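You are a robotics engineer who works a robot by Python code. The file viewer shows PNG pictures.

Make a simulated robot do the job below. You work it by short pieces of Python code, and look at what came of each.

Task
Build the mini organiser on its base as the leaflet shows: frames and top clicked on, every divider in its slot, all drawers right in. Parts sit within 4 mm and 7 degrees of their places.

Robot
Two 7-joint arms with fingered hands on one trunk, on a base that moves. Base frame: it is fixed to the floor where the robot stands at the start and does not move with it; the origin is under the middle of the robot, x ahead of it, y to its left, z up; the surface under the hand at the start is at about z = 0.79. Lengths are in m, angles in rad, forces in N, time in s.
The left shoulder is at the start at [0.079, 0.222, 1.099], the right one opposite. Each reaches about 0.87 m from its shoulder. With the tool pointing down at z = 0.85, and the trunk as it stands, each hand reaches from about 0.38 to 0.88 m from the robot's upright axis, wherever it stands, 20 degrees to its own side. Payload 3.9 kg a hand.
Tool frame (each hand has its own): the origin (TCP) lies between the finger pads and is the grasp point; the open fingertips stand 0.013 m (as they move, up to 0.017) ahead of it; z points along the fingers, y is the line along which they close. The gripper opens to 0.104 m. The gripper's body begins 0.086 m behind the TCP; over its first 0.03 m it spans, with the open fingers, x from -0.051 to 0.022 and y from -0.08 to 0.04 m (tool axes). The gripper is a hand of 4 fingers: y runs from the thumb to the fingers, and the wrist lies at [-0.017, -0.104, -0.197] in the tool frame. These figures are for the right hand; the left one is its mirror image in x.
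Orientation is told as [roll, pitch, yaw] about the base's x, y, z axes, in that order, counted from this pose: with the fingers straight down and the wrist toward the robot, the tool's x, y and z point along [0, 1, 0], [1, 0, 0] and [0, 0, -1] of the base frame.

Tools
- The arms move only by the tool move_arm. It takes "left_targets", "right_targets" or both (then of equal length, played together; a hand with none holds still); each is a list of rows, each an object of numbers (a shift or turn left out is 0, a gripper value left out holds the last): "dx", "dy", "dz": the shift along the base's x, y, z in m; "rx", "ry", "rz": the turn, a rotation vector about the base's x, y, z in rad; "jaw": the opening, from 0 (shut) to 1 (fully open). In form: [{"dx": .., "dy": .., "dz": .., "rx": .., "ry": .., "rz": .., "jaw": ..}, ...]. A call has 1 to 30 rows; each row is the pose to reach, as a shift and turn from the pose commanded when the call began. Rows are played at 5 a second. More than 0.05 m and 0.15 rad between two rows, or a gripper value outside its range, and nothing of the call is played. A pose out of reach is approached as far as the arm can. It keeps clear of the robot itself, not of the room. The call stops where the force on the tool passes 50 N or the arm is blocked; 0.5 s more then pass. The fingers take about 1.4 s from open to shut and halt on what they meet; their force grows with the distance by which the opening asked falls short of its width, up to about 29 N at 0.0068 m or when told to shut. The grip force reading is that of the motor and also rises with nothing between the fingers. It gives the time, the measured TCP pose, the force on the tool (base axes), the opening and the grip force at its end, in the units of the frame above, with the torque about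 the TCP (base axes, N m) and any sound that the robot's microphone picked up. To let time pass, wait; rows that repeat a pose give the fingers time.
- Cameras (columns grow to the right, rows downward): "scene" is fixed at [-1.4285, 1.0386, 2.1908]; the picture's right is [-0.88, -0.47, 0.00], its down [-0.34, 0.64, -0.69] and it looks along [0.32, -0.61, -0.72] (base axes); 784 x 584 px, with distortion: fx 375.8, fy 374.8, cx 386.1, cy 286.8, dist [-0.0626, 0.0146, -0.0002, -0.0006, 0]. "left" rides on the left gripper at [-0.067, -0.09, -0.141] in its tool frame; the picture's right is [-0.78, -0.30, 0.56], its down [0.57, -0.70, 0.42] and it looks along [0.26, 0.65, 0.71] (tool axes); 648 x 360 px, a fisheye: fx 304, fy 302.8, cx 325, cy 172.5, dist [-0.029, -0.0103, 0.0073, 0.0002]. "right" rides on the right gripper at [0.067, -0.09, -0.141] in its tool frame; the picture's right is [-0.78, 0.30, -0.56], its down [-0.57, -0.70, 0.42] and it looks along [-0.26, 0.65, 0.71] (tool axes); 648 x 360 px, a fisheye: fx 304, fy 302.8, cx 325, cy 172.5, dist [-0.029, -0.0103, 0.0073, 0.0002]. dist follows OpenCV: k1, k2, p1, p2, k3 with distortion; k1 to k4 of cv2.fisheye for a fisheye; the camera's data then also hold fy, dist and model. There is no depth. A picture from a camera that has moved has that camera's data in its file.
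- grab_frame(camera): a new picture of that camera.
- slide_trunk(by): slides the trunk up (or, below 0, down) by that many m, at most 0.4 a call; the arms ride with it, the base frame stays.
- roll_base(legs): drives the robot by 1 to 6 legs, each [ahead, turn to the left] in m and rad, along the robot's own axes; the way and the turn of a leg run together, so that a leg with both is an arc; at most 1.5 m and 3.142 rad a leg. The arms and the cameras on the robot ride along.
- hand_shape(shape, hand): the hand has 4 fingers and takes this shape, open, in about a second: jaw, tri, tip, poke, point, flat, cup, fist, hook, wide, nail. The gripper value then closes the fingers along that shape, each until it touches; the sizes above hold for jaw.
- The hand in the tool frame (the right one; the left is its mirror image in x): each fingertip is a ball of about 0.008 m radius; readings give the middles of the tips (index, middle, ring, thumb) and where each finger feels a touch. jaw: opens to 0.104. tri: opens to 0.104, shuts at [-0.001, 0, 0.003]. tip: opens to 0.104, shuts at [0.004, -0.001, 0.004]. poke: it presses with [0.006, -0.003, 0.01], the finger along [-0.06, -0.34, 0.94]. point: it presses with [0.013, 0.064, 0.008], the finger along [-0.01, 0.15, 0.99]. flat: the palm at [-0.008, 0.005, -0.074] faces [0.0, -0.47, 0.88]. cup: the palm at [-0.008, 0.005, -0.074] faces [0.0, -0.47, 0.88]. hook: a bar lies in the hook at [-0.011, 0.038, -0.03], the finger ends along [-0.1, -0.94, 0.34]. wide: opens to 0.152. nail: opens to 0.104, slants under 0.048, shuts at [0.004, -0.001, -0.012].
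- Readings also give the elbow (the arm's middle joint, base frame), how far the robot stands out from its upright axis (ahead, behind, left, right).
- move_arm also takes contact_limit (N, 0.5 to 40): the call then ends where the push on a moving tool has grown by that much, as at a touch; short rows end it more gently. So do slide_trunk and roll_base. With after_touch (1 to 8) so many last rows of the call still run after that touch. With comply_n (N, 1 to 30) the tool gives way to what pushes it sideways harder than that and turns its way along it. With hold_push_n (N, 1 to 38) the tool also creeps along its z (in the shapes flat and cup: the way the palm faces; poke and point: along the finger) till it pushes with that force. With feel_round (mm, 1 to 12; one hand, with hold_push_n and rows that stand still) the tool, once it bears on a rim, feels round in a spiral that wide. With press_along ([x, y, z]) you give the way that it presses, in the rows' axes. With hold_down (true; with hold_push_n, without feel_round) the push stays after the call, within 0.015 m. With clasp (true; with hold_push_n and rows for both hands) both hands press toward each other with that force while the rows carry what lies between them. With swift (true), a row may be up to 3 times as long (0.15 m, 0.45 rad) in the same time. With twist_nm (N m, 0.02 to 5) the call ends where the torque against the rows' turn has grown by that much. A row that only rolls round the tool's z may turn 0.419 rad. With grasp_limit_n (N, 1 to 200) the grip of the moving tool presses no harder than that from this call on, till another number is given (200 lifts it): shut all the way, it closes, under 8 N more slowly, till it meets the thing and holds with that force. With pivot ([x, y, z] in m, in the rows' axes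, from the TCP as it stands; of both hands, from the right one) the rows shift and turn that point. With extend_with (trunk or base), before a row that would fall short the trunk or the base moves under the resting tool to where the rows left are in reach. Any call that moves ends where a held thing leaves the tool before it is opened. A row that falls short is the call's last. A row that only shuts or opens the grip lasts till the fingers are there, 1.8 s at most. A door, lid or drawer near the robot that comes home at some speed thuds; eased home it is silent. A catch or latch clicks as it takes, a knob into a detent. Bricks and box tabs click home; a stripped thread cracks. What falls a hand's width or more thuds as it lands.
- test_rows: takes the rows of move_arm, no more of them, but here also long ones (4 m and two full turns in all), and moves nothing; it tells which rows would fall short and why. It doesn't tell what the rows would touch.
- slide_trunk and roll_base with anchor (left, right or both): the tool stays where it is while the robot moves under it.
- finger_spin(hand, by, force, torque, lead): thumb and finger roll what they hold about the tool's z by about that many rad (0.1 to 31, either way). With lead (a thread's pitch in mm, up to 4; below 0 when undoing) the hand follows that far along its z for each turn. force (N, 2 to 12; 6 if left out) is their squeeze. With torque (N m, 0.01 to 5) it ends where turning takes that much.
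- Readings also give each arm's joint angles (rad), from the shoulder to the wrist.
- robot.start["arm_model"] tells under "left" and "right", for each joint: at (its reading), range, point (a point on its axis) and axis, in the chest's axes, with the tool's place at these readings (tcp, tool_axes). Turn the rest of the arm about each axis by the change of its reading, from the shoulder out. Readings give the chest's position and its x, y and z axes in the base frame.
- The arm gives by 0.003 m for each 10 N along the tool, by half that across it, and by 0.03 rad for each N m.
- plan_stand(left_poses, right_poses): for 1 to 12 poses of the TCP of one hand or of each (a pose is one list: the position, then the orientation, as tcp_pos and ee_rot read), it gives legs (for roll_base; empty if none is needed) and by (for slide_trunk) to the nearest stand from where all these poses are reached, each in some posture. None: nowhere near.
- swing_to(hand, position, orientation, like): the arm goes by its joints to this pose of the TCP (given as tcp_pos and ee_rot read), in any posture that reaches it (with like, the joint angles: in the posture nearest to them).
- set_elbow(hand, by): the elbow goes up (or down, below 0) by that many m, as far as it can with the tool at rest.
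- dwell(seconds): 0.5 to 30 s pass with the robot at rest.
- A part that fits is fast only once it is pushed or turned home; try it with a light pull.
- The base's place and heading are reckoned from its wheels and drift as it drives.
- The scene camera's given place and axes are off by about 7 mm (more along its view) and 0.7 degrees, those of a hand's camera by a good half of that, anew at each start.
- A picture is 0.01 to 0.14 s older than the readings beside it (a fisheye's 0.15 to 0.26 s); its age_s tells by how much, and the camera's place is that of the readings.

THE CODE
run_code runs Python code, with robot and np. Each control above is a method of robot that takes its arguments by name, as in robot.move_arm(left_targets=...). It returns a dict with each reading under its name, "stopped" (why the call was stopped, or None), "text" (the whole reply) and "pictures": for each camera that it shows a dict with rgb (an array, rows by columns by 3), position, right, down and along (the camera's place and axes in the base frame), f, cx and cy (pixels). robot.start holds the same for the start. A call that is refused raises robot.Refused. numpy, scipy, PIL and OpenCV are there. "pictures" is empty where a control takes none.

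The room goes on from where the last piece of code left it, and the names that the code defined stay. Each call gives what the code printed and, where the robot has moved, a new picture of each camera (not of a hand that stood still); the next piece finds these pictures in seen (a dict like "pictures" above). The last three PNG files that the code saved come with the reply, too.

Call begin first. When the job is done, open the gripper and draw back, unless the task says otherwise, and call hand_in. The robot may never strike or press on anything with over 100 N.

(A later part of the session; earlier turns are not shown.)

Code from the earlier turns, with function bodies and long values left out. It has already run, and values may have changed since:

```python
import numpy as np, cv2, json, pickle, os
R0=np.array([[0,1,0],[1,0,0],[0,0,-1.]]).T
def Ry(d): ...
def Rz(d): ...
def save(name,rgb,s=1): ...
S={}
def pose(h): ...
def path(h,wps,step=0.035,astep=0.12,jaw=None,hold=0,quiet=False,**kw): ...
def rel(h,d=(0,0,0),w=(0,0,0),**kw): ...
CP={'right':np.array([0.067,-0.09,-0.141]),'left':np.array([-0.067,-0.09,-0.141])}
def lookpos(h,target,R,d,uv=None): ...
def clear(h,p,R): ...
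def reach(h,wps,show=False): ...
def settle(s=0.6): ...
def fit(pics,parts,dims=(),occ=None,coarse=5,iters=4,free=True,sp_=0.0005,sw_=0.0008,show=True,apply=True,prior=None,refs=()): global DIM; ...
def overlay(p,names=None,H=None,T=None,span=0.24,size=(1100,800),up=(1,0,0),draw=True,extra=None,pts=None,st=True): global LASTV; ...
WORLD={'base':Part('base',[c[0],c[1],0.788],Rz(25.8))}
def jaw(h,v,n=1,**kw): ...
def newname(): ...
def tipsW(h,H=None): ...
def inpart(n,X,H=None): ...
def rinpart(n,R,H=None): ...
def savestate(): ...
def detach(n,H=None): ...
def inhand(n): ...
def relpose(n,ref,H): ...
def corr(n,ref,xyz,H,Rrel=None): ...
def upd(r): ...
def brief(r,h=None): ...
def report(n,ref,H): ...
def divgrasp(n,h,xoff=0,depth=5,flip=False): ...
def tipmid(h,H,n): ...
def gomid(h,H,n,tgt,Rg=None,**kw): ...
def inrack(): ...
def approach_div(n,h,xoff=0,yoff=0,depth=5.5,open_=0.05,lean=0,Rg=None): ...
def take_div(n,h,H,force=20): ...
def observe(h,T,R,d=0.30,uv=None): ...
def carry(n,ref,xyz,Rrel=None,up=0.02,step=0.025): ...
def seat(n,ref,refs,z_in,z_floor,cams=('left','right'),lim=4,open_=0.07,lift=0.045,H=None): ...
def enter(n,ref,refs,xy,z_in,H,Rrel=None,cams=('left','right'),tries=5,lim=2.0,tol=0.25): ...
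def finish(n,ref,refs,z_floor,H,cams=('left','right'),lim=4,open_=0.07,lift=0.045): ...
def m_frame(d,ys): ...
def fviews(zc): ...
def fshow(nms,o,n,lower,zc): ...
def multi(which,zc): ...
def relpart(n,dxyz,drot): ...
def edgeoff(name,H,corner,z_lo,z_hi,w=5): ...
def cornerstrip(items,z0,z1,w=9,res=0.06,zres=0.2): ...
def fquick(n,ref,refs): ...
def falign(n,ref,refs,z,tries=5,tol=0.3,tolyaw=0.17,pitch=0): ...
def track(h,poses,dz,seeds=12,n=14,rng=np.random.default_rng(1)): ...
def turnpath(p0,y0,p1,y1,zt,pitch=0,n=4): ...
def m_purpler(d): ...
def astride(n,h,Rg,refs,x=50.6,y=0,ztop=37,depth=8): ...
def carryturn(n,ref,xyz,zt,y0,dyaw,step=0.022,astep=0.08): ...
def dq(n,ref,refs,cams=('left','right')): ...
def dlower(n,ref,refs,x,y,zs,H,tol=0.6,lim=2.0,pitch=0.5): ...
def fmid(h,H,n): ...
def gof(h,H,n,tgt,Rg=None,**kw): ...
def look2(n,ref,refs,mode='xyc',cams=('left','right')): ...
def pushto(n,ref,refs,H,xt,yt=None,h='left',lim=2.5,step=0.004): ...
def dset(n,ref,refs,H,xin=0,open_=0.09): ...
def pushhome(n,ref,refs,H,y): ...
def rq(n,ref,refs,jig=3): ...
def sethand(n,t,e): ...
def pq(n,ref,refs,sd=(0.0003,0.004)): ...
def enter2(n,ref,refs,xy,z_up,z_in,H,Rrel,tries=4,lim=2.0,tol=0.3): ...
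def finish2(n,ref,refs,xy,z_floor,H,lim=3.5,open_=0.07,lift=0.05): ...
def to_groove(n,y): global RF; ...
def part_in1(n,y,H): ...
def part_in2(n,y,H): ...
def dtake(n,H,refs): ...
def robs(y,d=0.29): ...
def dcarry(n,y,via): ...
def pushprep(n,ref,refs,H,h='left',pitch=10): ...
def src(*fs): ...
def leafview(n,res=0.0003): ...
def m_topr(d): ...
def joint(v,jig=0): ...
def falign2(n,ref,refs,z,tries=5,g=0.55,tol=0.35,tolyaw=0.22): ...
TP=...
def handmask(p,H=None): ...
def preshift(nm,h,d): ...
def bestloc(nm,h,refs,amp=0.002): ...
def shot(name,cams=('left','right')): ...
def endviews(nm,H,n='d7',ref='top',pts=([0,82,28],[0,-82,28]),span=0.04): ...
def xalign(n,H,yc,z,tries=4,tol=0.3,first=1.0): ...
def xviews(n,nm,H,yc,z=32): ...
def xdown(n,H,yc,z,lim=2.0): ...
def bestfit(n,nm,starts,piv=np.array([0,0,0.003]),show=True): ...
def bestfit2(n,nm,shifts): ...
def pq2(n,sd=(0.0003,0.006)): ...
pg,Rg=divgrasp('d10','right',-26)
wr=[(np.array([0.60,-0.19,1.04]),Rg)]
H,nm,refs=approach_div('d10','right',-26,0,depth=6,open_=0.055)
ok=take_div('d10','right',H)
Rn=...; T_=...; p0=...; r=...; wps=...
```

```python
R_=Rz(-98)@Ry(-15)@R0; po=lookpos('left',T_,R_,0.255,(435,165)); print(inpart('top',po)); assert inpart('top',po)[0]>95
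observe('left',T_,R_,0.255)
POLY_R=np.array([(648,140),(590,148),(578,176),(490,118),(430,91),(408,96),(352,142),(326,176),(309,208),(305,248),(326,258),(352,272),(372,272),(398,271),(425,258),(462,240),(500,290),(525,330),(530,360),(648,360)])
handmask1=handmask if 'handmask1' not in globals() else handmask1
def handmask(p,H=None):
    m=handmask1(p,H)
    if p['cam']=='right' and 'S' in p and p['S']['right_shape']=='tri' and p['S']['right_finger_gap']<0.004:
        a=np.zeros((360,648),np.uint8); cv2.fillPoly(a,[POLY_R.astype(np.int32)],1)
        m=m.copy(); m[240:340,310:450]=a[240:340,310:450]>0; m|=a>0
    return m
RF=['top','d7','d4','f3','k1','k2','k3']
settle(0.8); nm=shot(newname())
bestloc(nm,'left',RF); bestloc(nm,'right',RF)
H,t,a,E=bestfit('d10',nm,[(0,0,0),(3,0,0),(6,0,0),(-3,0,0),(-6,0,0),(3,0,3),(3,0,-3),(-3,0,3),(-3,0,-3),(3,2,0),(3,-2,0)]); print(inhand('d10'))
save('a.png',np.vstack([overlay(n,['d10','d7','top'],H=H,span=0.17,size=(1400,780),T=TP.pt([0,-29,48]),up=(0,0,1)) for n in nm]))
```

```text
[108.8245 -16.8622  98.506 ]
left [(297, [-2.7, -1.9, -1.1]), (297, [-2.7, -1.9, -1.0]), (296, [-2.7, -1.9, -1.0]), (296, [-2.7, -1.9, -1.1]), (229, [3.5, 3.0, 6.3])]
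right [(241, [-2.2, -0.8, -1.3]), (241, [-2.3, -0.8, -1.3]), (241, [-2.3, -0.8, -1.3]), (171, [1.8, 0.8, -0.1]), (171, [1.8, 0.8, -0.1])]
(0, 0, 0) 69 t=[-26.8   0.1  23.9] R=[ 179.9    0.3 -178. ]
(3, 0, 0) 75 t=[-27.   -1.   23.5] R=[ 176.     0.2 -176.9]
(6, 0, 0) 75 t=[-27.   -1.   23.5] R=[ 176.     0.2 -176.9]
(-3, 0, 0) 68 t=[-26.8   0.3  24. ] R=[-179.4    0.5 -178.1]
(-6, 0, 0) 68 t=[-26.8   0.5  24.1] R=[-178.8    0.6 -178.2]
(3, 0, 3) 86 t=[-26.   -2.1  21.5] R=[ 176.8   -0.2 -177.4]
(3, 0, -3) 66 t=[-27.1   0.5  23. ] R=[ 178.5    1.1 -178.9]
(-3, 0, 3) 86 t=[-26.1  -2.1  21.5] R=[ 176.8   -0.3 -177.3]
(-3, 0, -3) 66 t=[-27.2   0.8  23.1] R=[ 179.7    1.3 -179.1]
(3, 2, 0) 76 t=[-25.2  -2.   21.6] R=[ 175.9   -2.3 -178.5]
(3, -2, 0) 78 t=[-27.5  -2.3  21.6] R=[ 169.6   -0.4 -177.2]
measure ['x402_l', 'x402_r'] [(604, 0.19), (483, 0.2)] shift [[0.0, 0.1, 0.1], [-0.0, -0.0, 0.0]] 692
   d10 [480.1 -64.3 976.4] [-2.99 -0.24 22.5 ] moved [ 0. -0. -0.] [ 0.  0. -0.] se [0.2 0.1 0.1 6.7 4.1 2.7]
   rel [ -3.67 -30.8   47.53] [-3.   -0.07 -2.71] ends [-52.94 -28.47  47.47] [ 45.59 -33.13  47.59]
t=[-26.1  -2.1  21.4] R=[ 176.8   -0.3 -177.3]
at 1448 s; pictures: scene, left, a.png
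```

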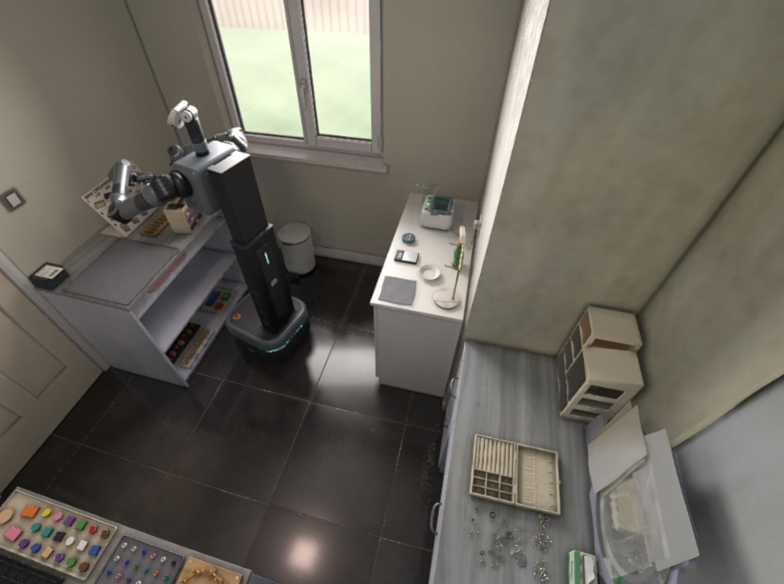

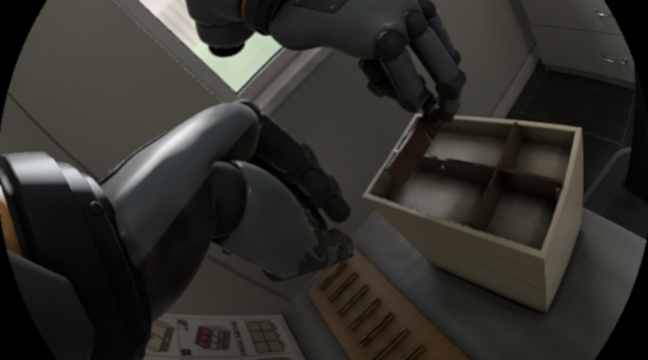

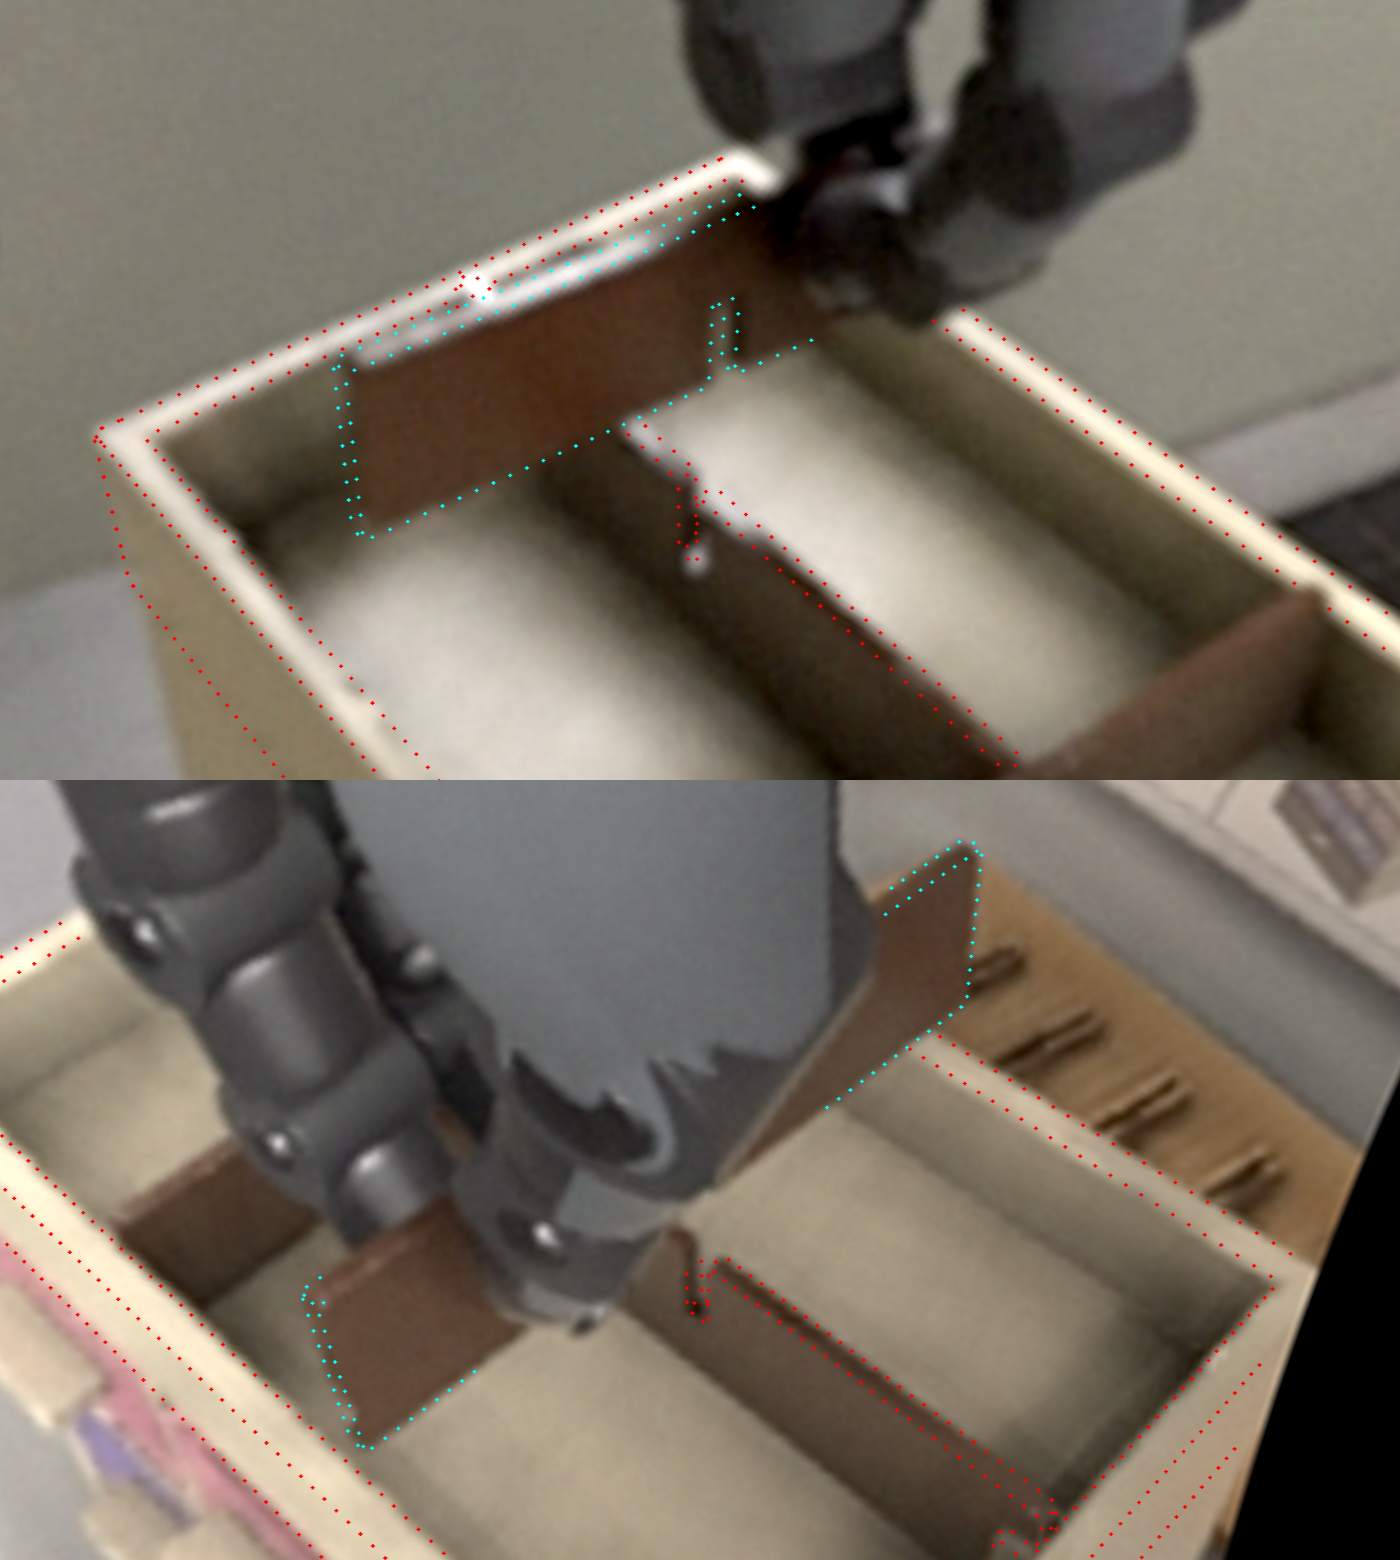

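```python
YC=-29.7
def xalign2(n,H,xc,yc,z,tries=5,tol=0.3,first=True):
    h=WORLD[n].hand; t,a=relpose(n,'top',H); nm=None
    for k in range(tries):
        big=(k==0 and first)
        if not big and abs(t[0]-xc)<tol and abs(t[1]-yc)<tol and abs(a[2])<0.6 and abs(a[1])<0.6 and abs(a[0])<1.2: break
        g=1 if big else 0.65
        d,w=corr(n,'top',[xc,yc,z if big else t[2]],H); assert np.linalg.norm(d)<0.02
        rel(h,d*g,w*g,step=0.005,astep=0.035,hold=1,quiet=True,**({'contact_limit':2.5} if big else {}))
        H,nm,t,a,E=pq(n,'top',RF,sd=(0.0003,0.005))
    return H,nm,t,a
H,nm,t,a=xalign2('d10',H,0.25,YC,35.5)
def xviews2(n,nm,H,yc,z=32):
    return np.vstack([np.hstack([overlay(x,[n,'d7','top'],H=H,size=(780,560),span=0.11,T=WORLD['top'].pt([12 if x.endswith('l') else -8,yc,z]),up=(0,0,1),draw=dr) for dr in(False,True)]) for x in nm])
save('a.png',xviews2('d10',nm,H,YC,42))
```

```text
measure ['x403_l', 'x403_r'] [(612, 0.19), (486, 0.2)] shift [[0.2, -0.2, -0.0], [0.5, 0.5, -0.4]] 682 682 665 665
   d10 [483.9 -62.4 964.3] [-0.38 -0.14 24.98] moved [-0.1 -0.1 -0.1] [ 0.1 -0.1  0.1] se [0.1 0.1 0.1 3.5 2.5 1.7]
    t=[-26.2  -2.2  21.4] R=[ 176.7   -0.1 -177.2] F [-0.2, 1.0, -0.6]   rel [  0.5  -30.68  35.47] [-0.38  0.03 -0.23] ends [-48.82 -30.49  35.49] [ 49.82 -30.88  35.44]
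measure ['x404_l', 'x404_r'] [(615, 0.19), (480, 0.2)] shift [[0.2, -0.2, -0.0], [0.0, 0.3, -0.5]] 689 689 671 687
   d10 [483.5 -61.2 964.2] [ 0.07 -0.12 25.01] moved [0.1 0.  0. ] [ 0.1 -0.   0. ] se [0.1 0.1 0.1 3.4 2.3 1.6]
    t=[-26.1  -2.2  21.4] R=[ 176.7   -0.1 -177.2] F [-0.5, -0.1, -1.0]   rel [  0.6  -29.43  35.35] [ 0.07  0.04 -0.2 ] ends [-48.72 -29.26  35.39] [ 49.93 -29.6   35.31]
measure ['x405_l', 'x405_r'] [(613, 0.19), (477, 0.2)] shift [[0.2, -0.2, -0.0], [-0.1, 0.3, -0.4]] 685 685 670 679
   d10 [483.4 -61.3 964.1] [ 0.1   0.16 25.07] moved [ 0.  -0.   0.1] [-0.1  0.2 -0.1] se [0.1 0.1 0.1 3.6 2.6 1.7]
    t=[-26.1  -2.2  21.5] R=[ 176.7   -0.4 -177.2] F [0.2, -0.3, -0.7]   rel [  0.52 -29.46  35.27] [ 0.1   0.33 -0.14] ends [-48.8  -29.34  35.55] [ 49.84 -29.58  34.99]
at 1452 s; pictures: scene, right, a.png
```

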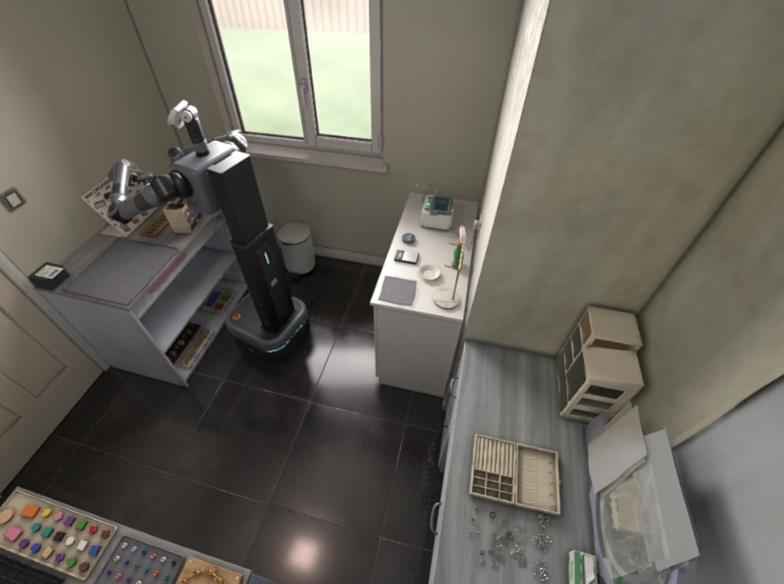

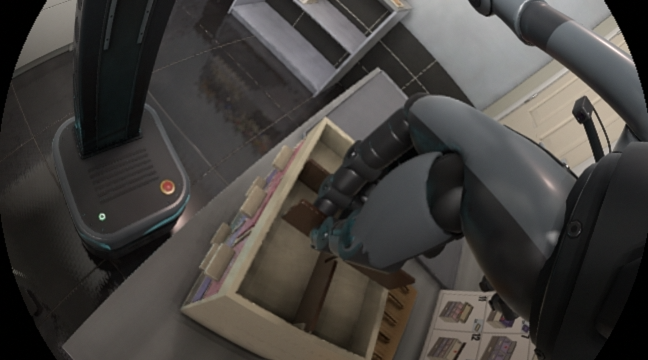

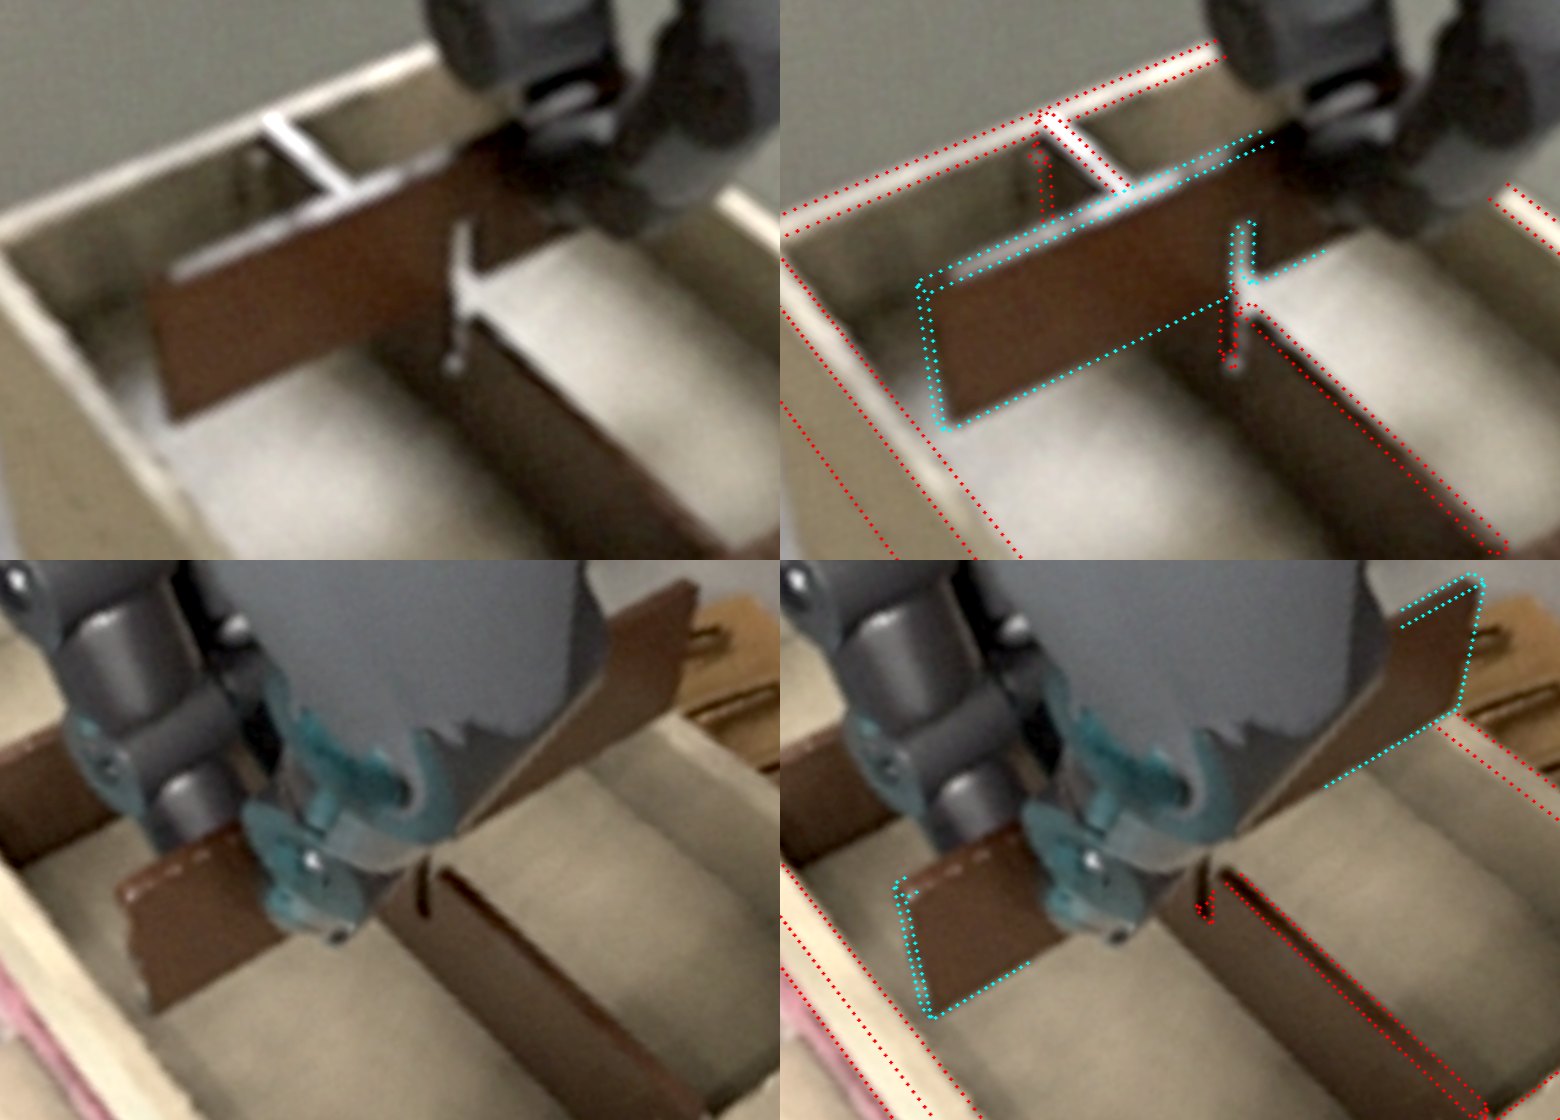

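```python
r=rel('right',TP.R@np.array([-0.2,-0.15,24-t[2]])*1e-3,step=0.002,contact_limit=1.8,hold=1)
H,nm,t,a,E=pq2('d10',sd=(0.0004,0.012))
save('a.png',xviews2('d10',nm,H,YC,32))
```

```text
t=1453.4 | r p=[462.1, -72.1, 977.1] rpy=[-0.5, -3.3, 117.9] F=[0.2, -0.2, -1.0] gap=0.0 gf=19.9 | touch [[8, 2, 4], [-11, 1, 3], None, [0, -1, 3]]
measure ['x406_l', 'x406_r'] [(604, 0.17), (500, 0.21)] shift [[0.2, -0.1, -0.0], [0.1, -0.0, -0.6]] 677
   d10 [483.7 -61.8 953.3] [ 0.22  0.13 25.14] moved [ 0.2 -0.1 -0.2] [-0.1 -0.   0. ] se [0.1 0.1 0.1 4.6 3.3 2.1]
    t=[-25.9  -2.3  21.3] R=[ 176.8   -0.4 -177.2] F [-0.21, 0.12, -0.14]   rel [  0.51 -30.03  24.41] [ 0.22  0.29 -0.07] ends [-48.81 -29.97  24.66] [ 49.83 -30.09  24.16]
at 1454 s; pictures: scene, right, a.png
```

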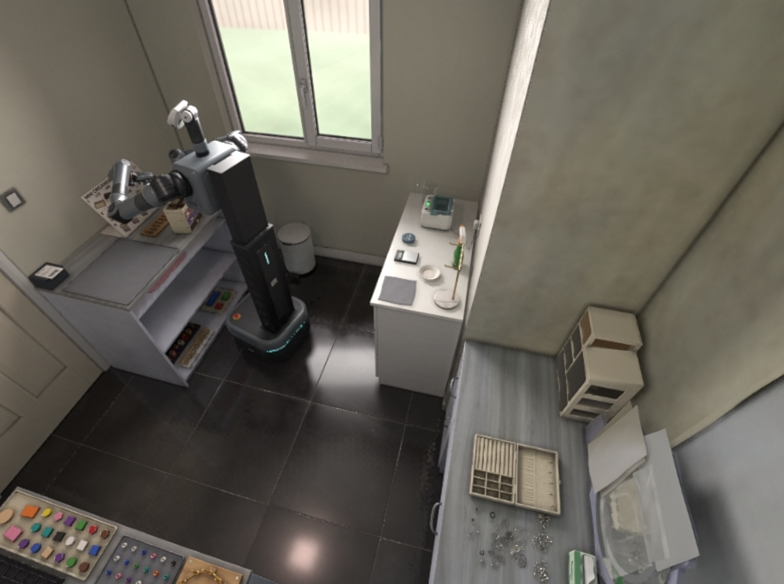

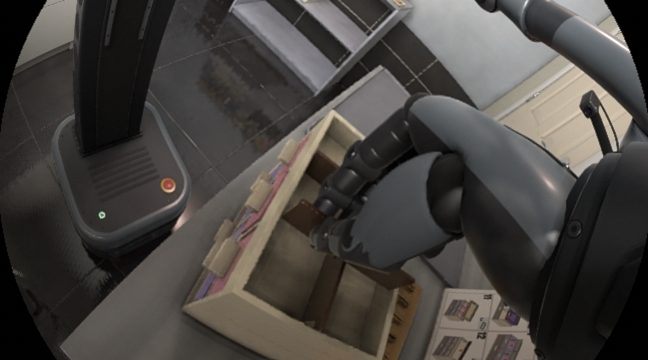

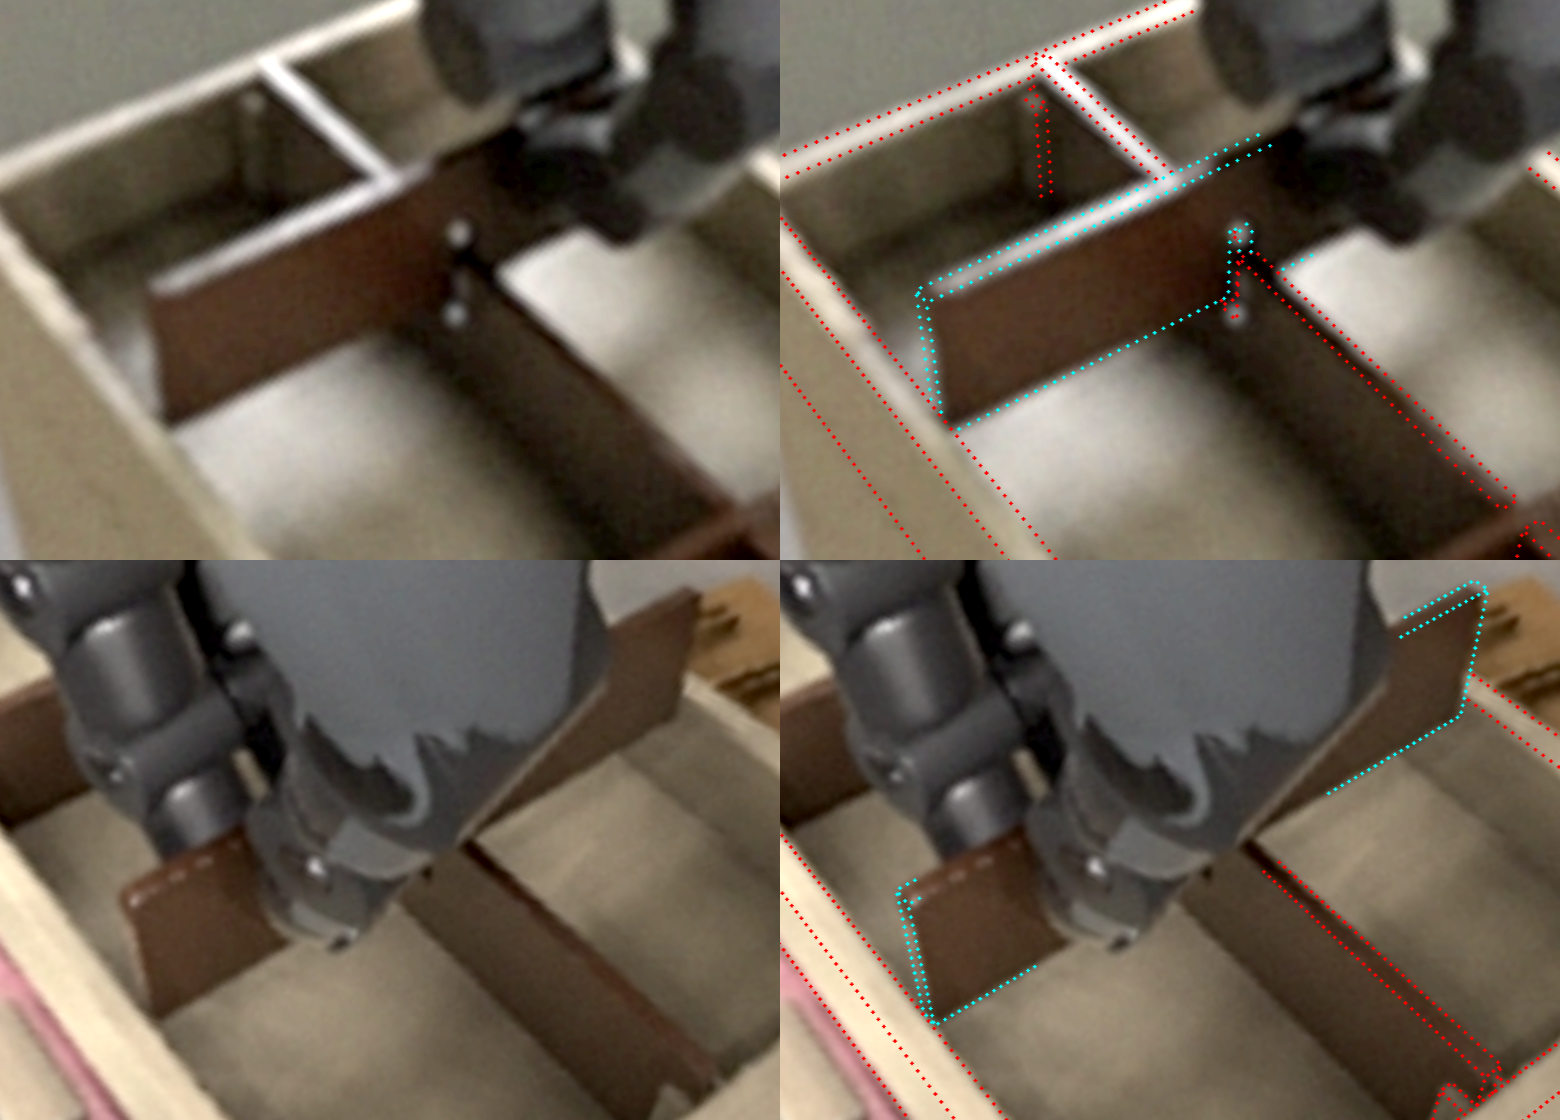

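```python
r=rel('right',TP.R@np.array([-0.1,0.25,15-t[2]])*1e-3,step=0.002,contact_limit=2.0,hold=1)
H,nm,t,a,E=pq2('d10',sd=(0.0004,0.012))
if not r['stopped'] and E[:,2].max()<17.5:
    r=rel('right',TP.R@np.array([0,(YC-t[1])*0.5,5.2-t[2]])*1e-3,step=0.003,contact_limit=3.0,hold=1)
    H,nm,t,a,E=pq2('d10',sd=(0.0004,0.012))
save('a.png',xviews2('d10',nm,H,YC,26))
```

```text
t=1455.5 | r p=[461.9, -72.0, 967.2] rpy=[-0.5, -3.3, 117.9] F=[-0.1, -0.7, 0.1] gap=0.0 gf=20.0 | touch [[8, 2, 2], [-11, 0, 4], None, [0, -1, 3]]
measure ['x407_l', 'x407_r'] [(599, 0.18), (499, 0.21)] shift [[0.2, 0.2, -0.1], [0.1, 0.5, -0.4]] 680
   d10 [483.1 -62.1 944.2] [-0.    0.33 25.19] moved [0. 0. 0.] [ 0.2  0.2 -0.1] se [0.2 0.1 0.1 4.9 3.7 2.3]
    t=[-25.9  -2.3  21.4] R=[ 176.6   -0.5 -177.3] F [0.4, 0.55, -0.02]   rel [ -0.09 -30.05  15.37] [-0.    0.5  -0.02] ends [-49.41 -30.03  15.8 ] [ 49.23 -30.06  14.94]
t=1457.2 | r p=[460.4, -70.9, 958.3] rpy=[-0.6, -3.4, 117.9] F=[-0.8, -0.1, 1.3] gap=0.0 gf=20.2 | touch [[8, 2, 4], [-11, 1, 2], None, [1, 0, 3]]
measure ['x408_l', 'x408_r'] [(581, 0.19), (507, 0.22)] shift [[0.2, -0.0, -0.1], [1.1, -1.0, -0.5]] 650
   d10 [483.1 -61.6 935.3] [ 0.08  0.21 25.25] moved [-0.1 -0.1 -0.2] [-0.1 -0.1 -0.1] se [ 0.4  0.3  0.3 10.   7.   6.6]
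    t=[-25.9  -2.4  21.2] R=[ 176.7   -0.5 -177.4] F [-0.13, 0.34, 1.5]   rel [  0.04 -29.58   6.46] [0.07 0.37 0.04] ends [-49.28 -29.62   6.78] [ 49.36 -29.54   6.14]
at 1458 s; pictures: scene, right, a.png
```

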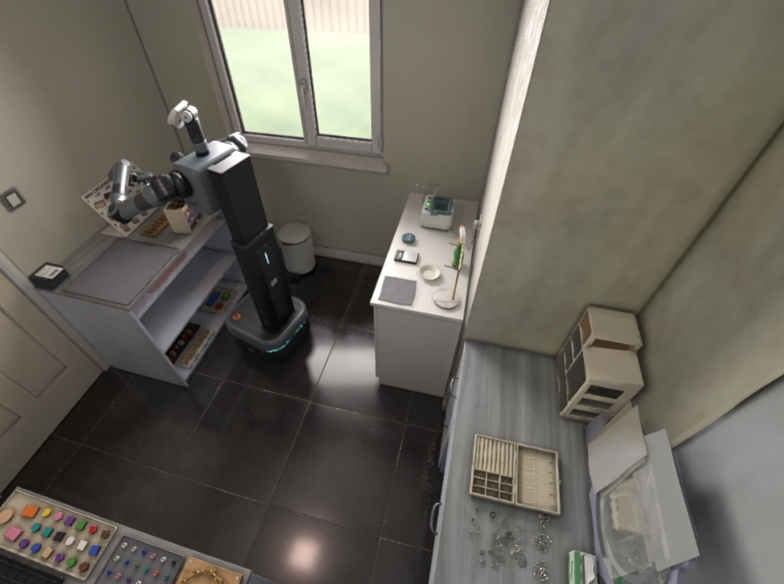

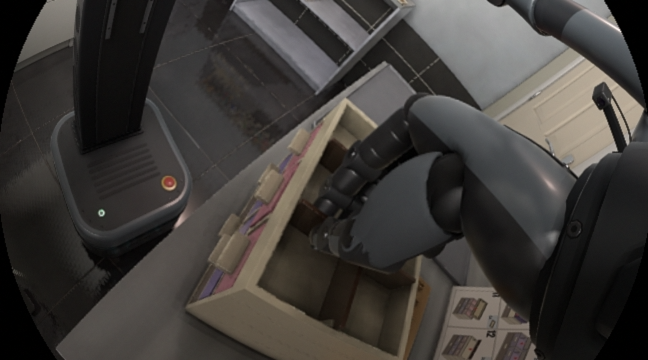

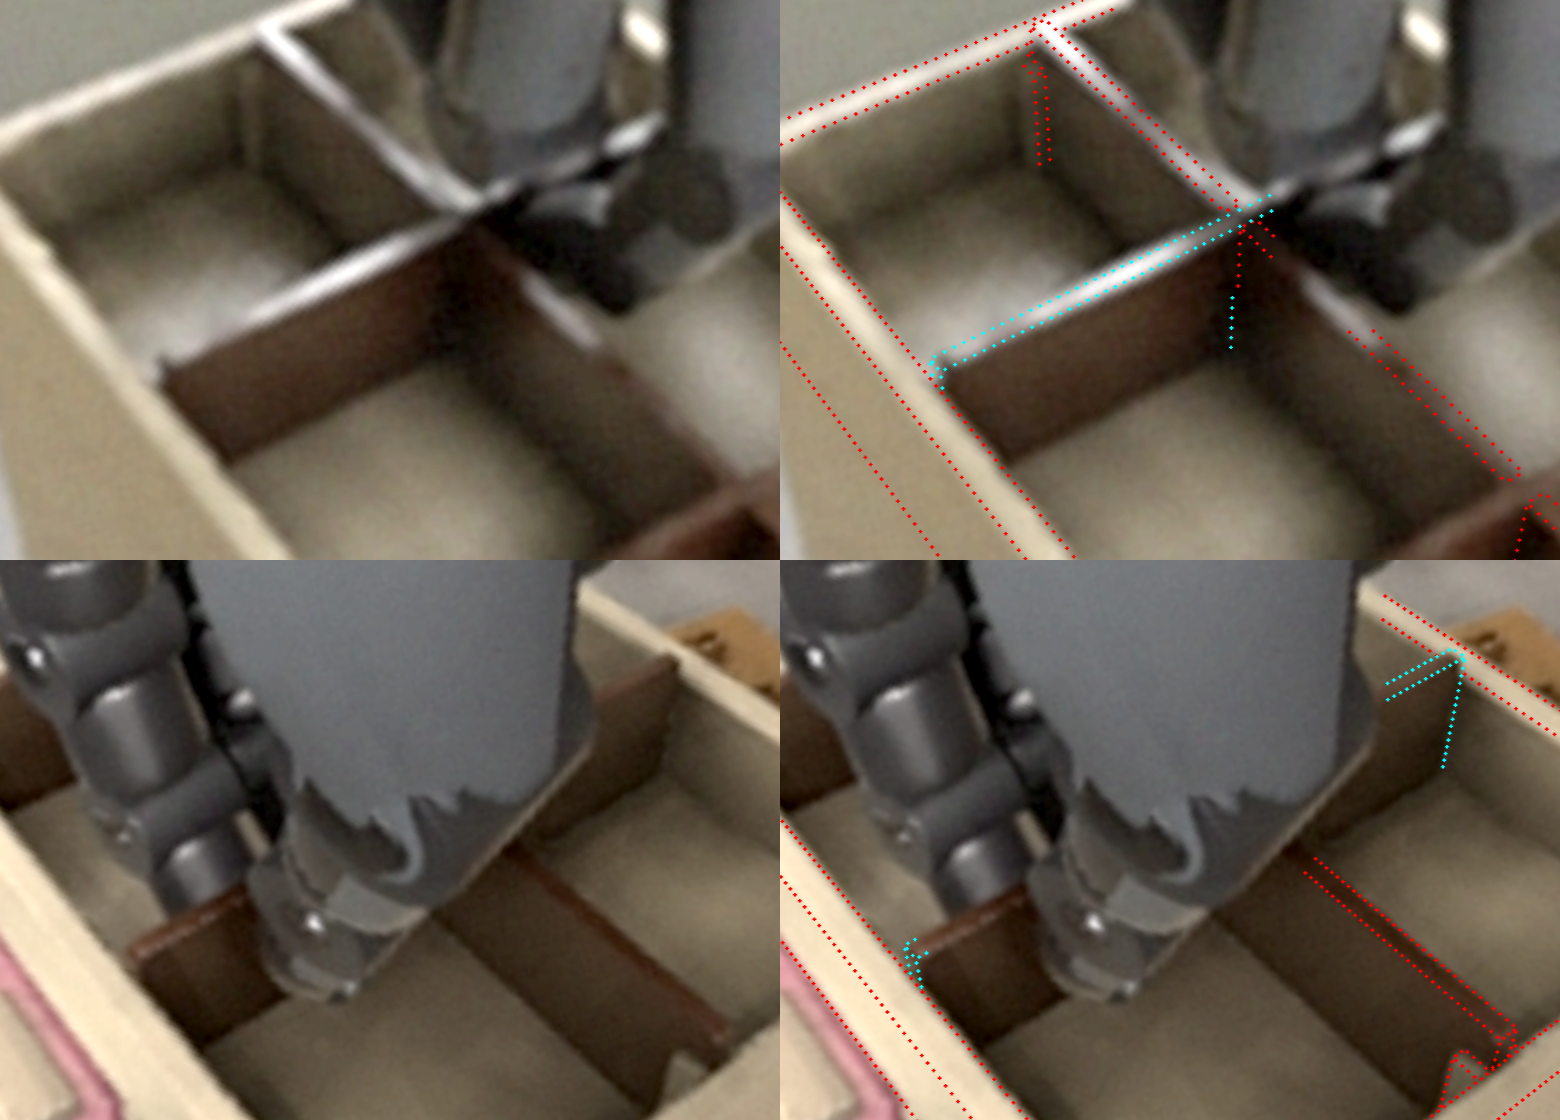

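```python
detach('d10',H); r=jaw('right',0.055,2); brief(r,'right'); r=rel('right',[0,0,0.06],step=0.01,hold=1,contact_limit=3)
p0,Rn=pose('right'); wr=[(p0+[0,-0.02,0.02],Rn),(np.array([0.47,-0.22,1.04]),Rz(60)@Ry(-15)@R0)]; assert reach('right',wr); path('right',wr,hold=1,quiet=True)
savestate()
v=multi(['diag','side','front'],110)
RF=['top','f3','f2','base']
DR=['brown','puA','puB','k1','k2','k3']; PAR=dict(brown='base',puA='f2',puB='f2',k1='f3',k2='f3',k3='f3')
for n in DR: print(n,'before',np.round(inpart(PAR[n],WORLD[n].t),1))
o=fit(v,{**{n:'xyc' for n in DR},'d4':'xyzbc','d10':'xyzbc','d7':'xyzc'},refs=RF,coarse=[2],iters=4,show=False,sp_=0.001,sw_=0.0013)
for n in DR: print(n,np.round(inpart(PAR[n],WORLD[n].t),1),np.round(rinpart(PAR[n],WORLD[n].R),1))
for n in('d4','d7','d10'): print(n,np.round(inpart('top',WORLD[n].t),1),np.round(rinpart('top',WORLD[n].R),1))
Bq=WORLD['base']
save('a.png',overlay(v[5],RF,H=o['H'][5],size=(1200,1100),span=0.27,T=Bq.pt([-40,0,95]),up=(0,0,1),draw=False))
save('b.png',overlay(v[5],DR+RF+['d4','d7','d10'],H=o['H'][5],size=(1200,1100),span=0.27,T=Bq.pt([-40,0,95]),up=(0,0,1)))
save('c.png',np.hstack([overlay(v[1],RF,H=o['H'][1],size=(780,900),span=0.22,T=Bq.pt([-30,0,100]),up=(0,0,1),draw=False),overlay(v[4],RF,H=o['H'][4],size=(780,900),span=0.22,T=TP.pt([0,0,20]),up=(0,0,1),draw=False)]))
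```

```text
t=1459.3 | r p=[461.8, -72.9, 957.7] rpy=[-0.3, -3.3, 117.9] F=[-0.17, 0.39, 0.69] gap=4.8 gf=0.0
t=1462.1 | r p=[460.4, -71.7, 1017.4] rpy=[-0.5, -3.3, 118.4] F=[0.1, -0.7, -0.2] gap=5.0 gf=0.1
brown before [-2.7  1.5  4.6]
puA before [-2.2 45.1  7.1]
puB before [ -2.7 -44.5   7.1]
k1 before [ -2.4 -59.6   7.2]
k2 before [-2.2 -0.3  7.2]
k3 before [-2.  59.2  7.2]
brown [-2.1  0.3  4.6] [-0.   0.   0.2]
puA [-2.3 44.6  7.1] [ 0.   0.  -0.5]
puB [ -3.7 -44.4   7.1] [ 0.   0.  -0.7]
k1 [ -2.8 -59.9   7.2] [ 0.   0.  -0.6]
k2 [-3.6  0.8  7.2] [0.  0.  0.4]
k3 [-2.4 59.7  7.2] [0.  0.  1.1]
d4 [-0.3 29.4  6.9] [ 0.1  0.1 -0.2]
d7 [0.3 1.7 6.8] [  0.   -0.  -90.1]
d10 [ -0.1 -29.5   6.7] [-0.1  0.   0.2]
at 1473 s; pictures: scene, right, a.png, b.png, c.png
```

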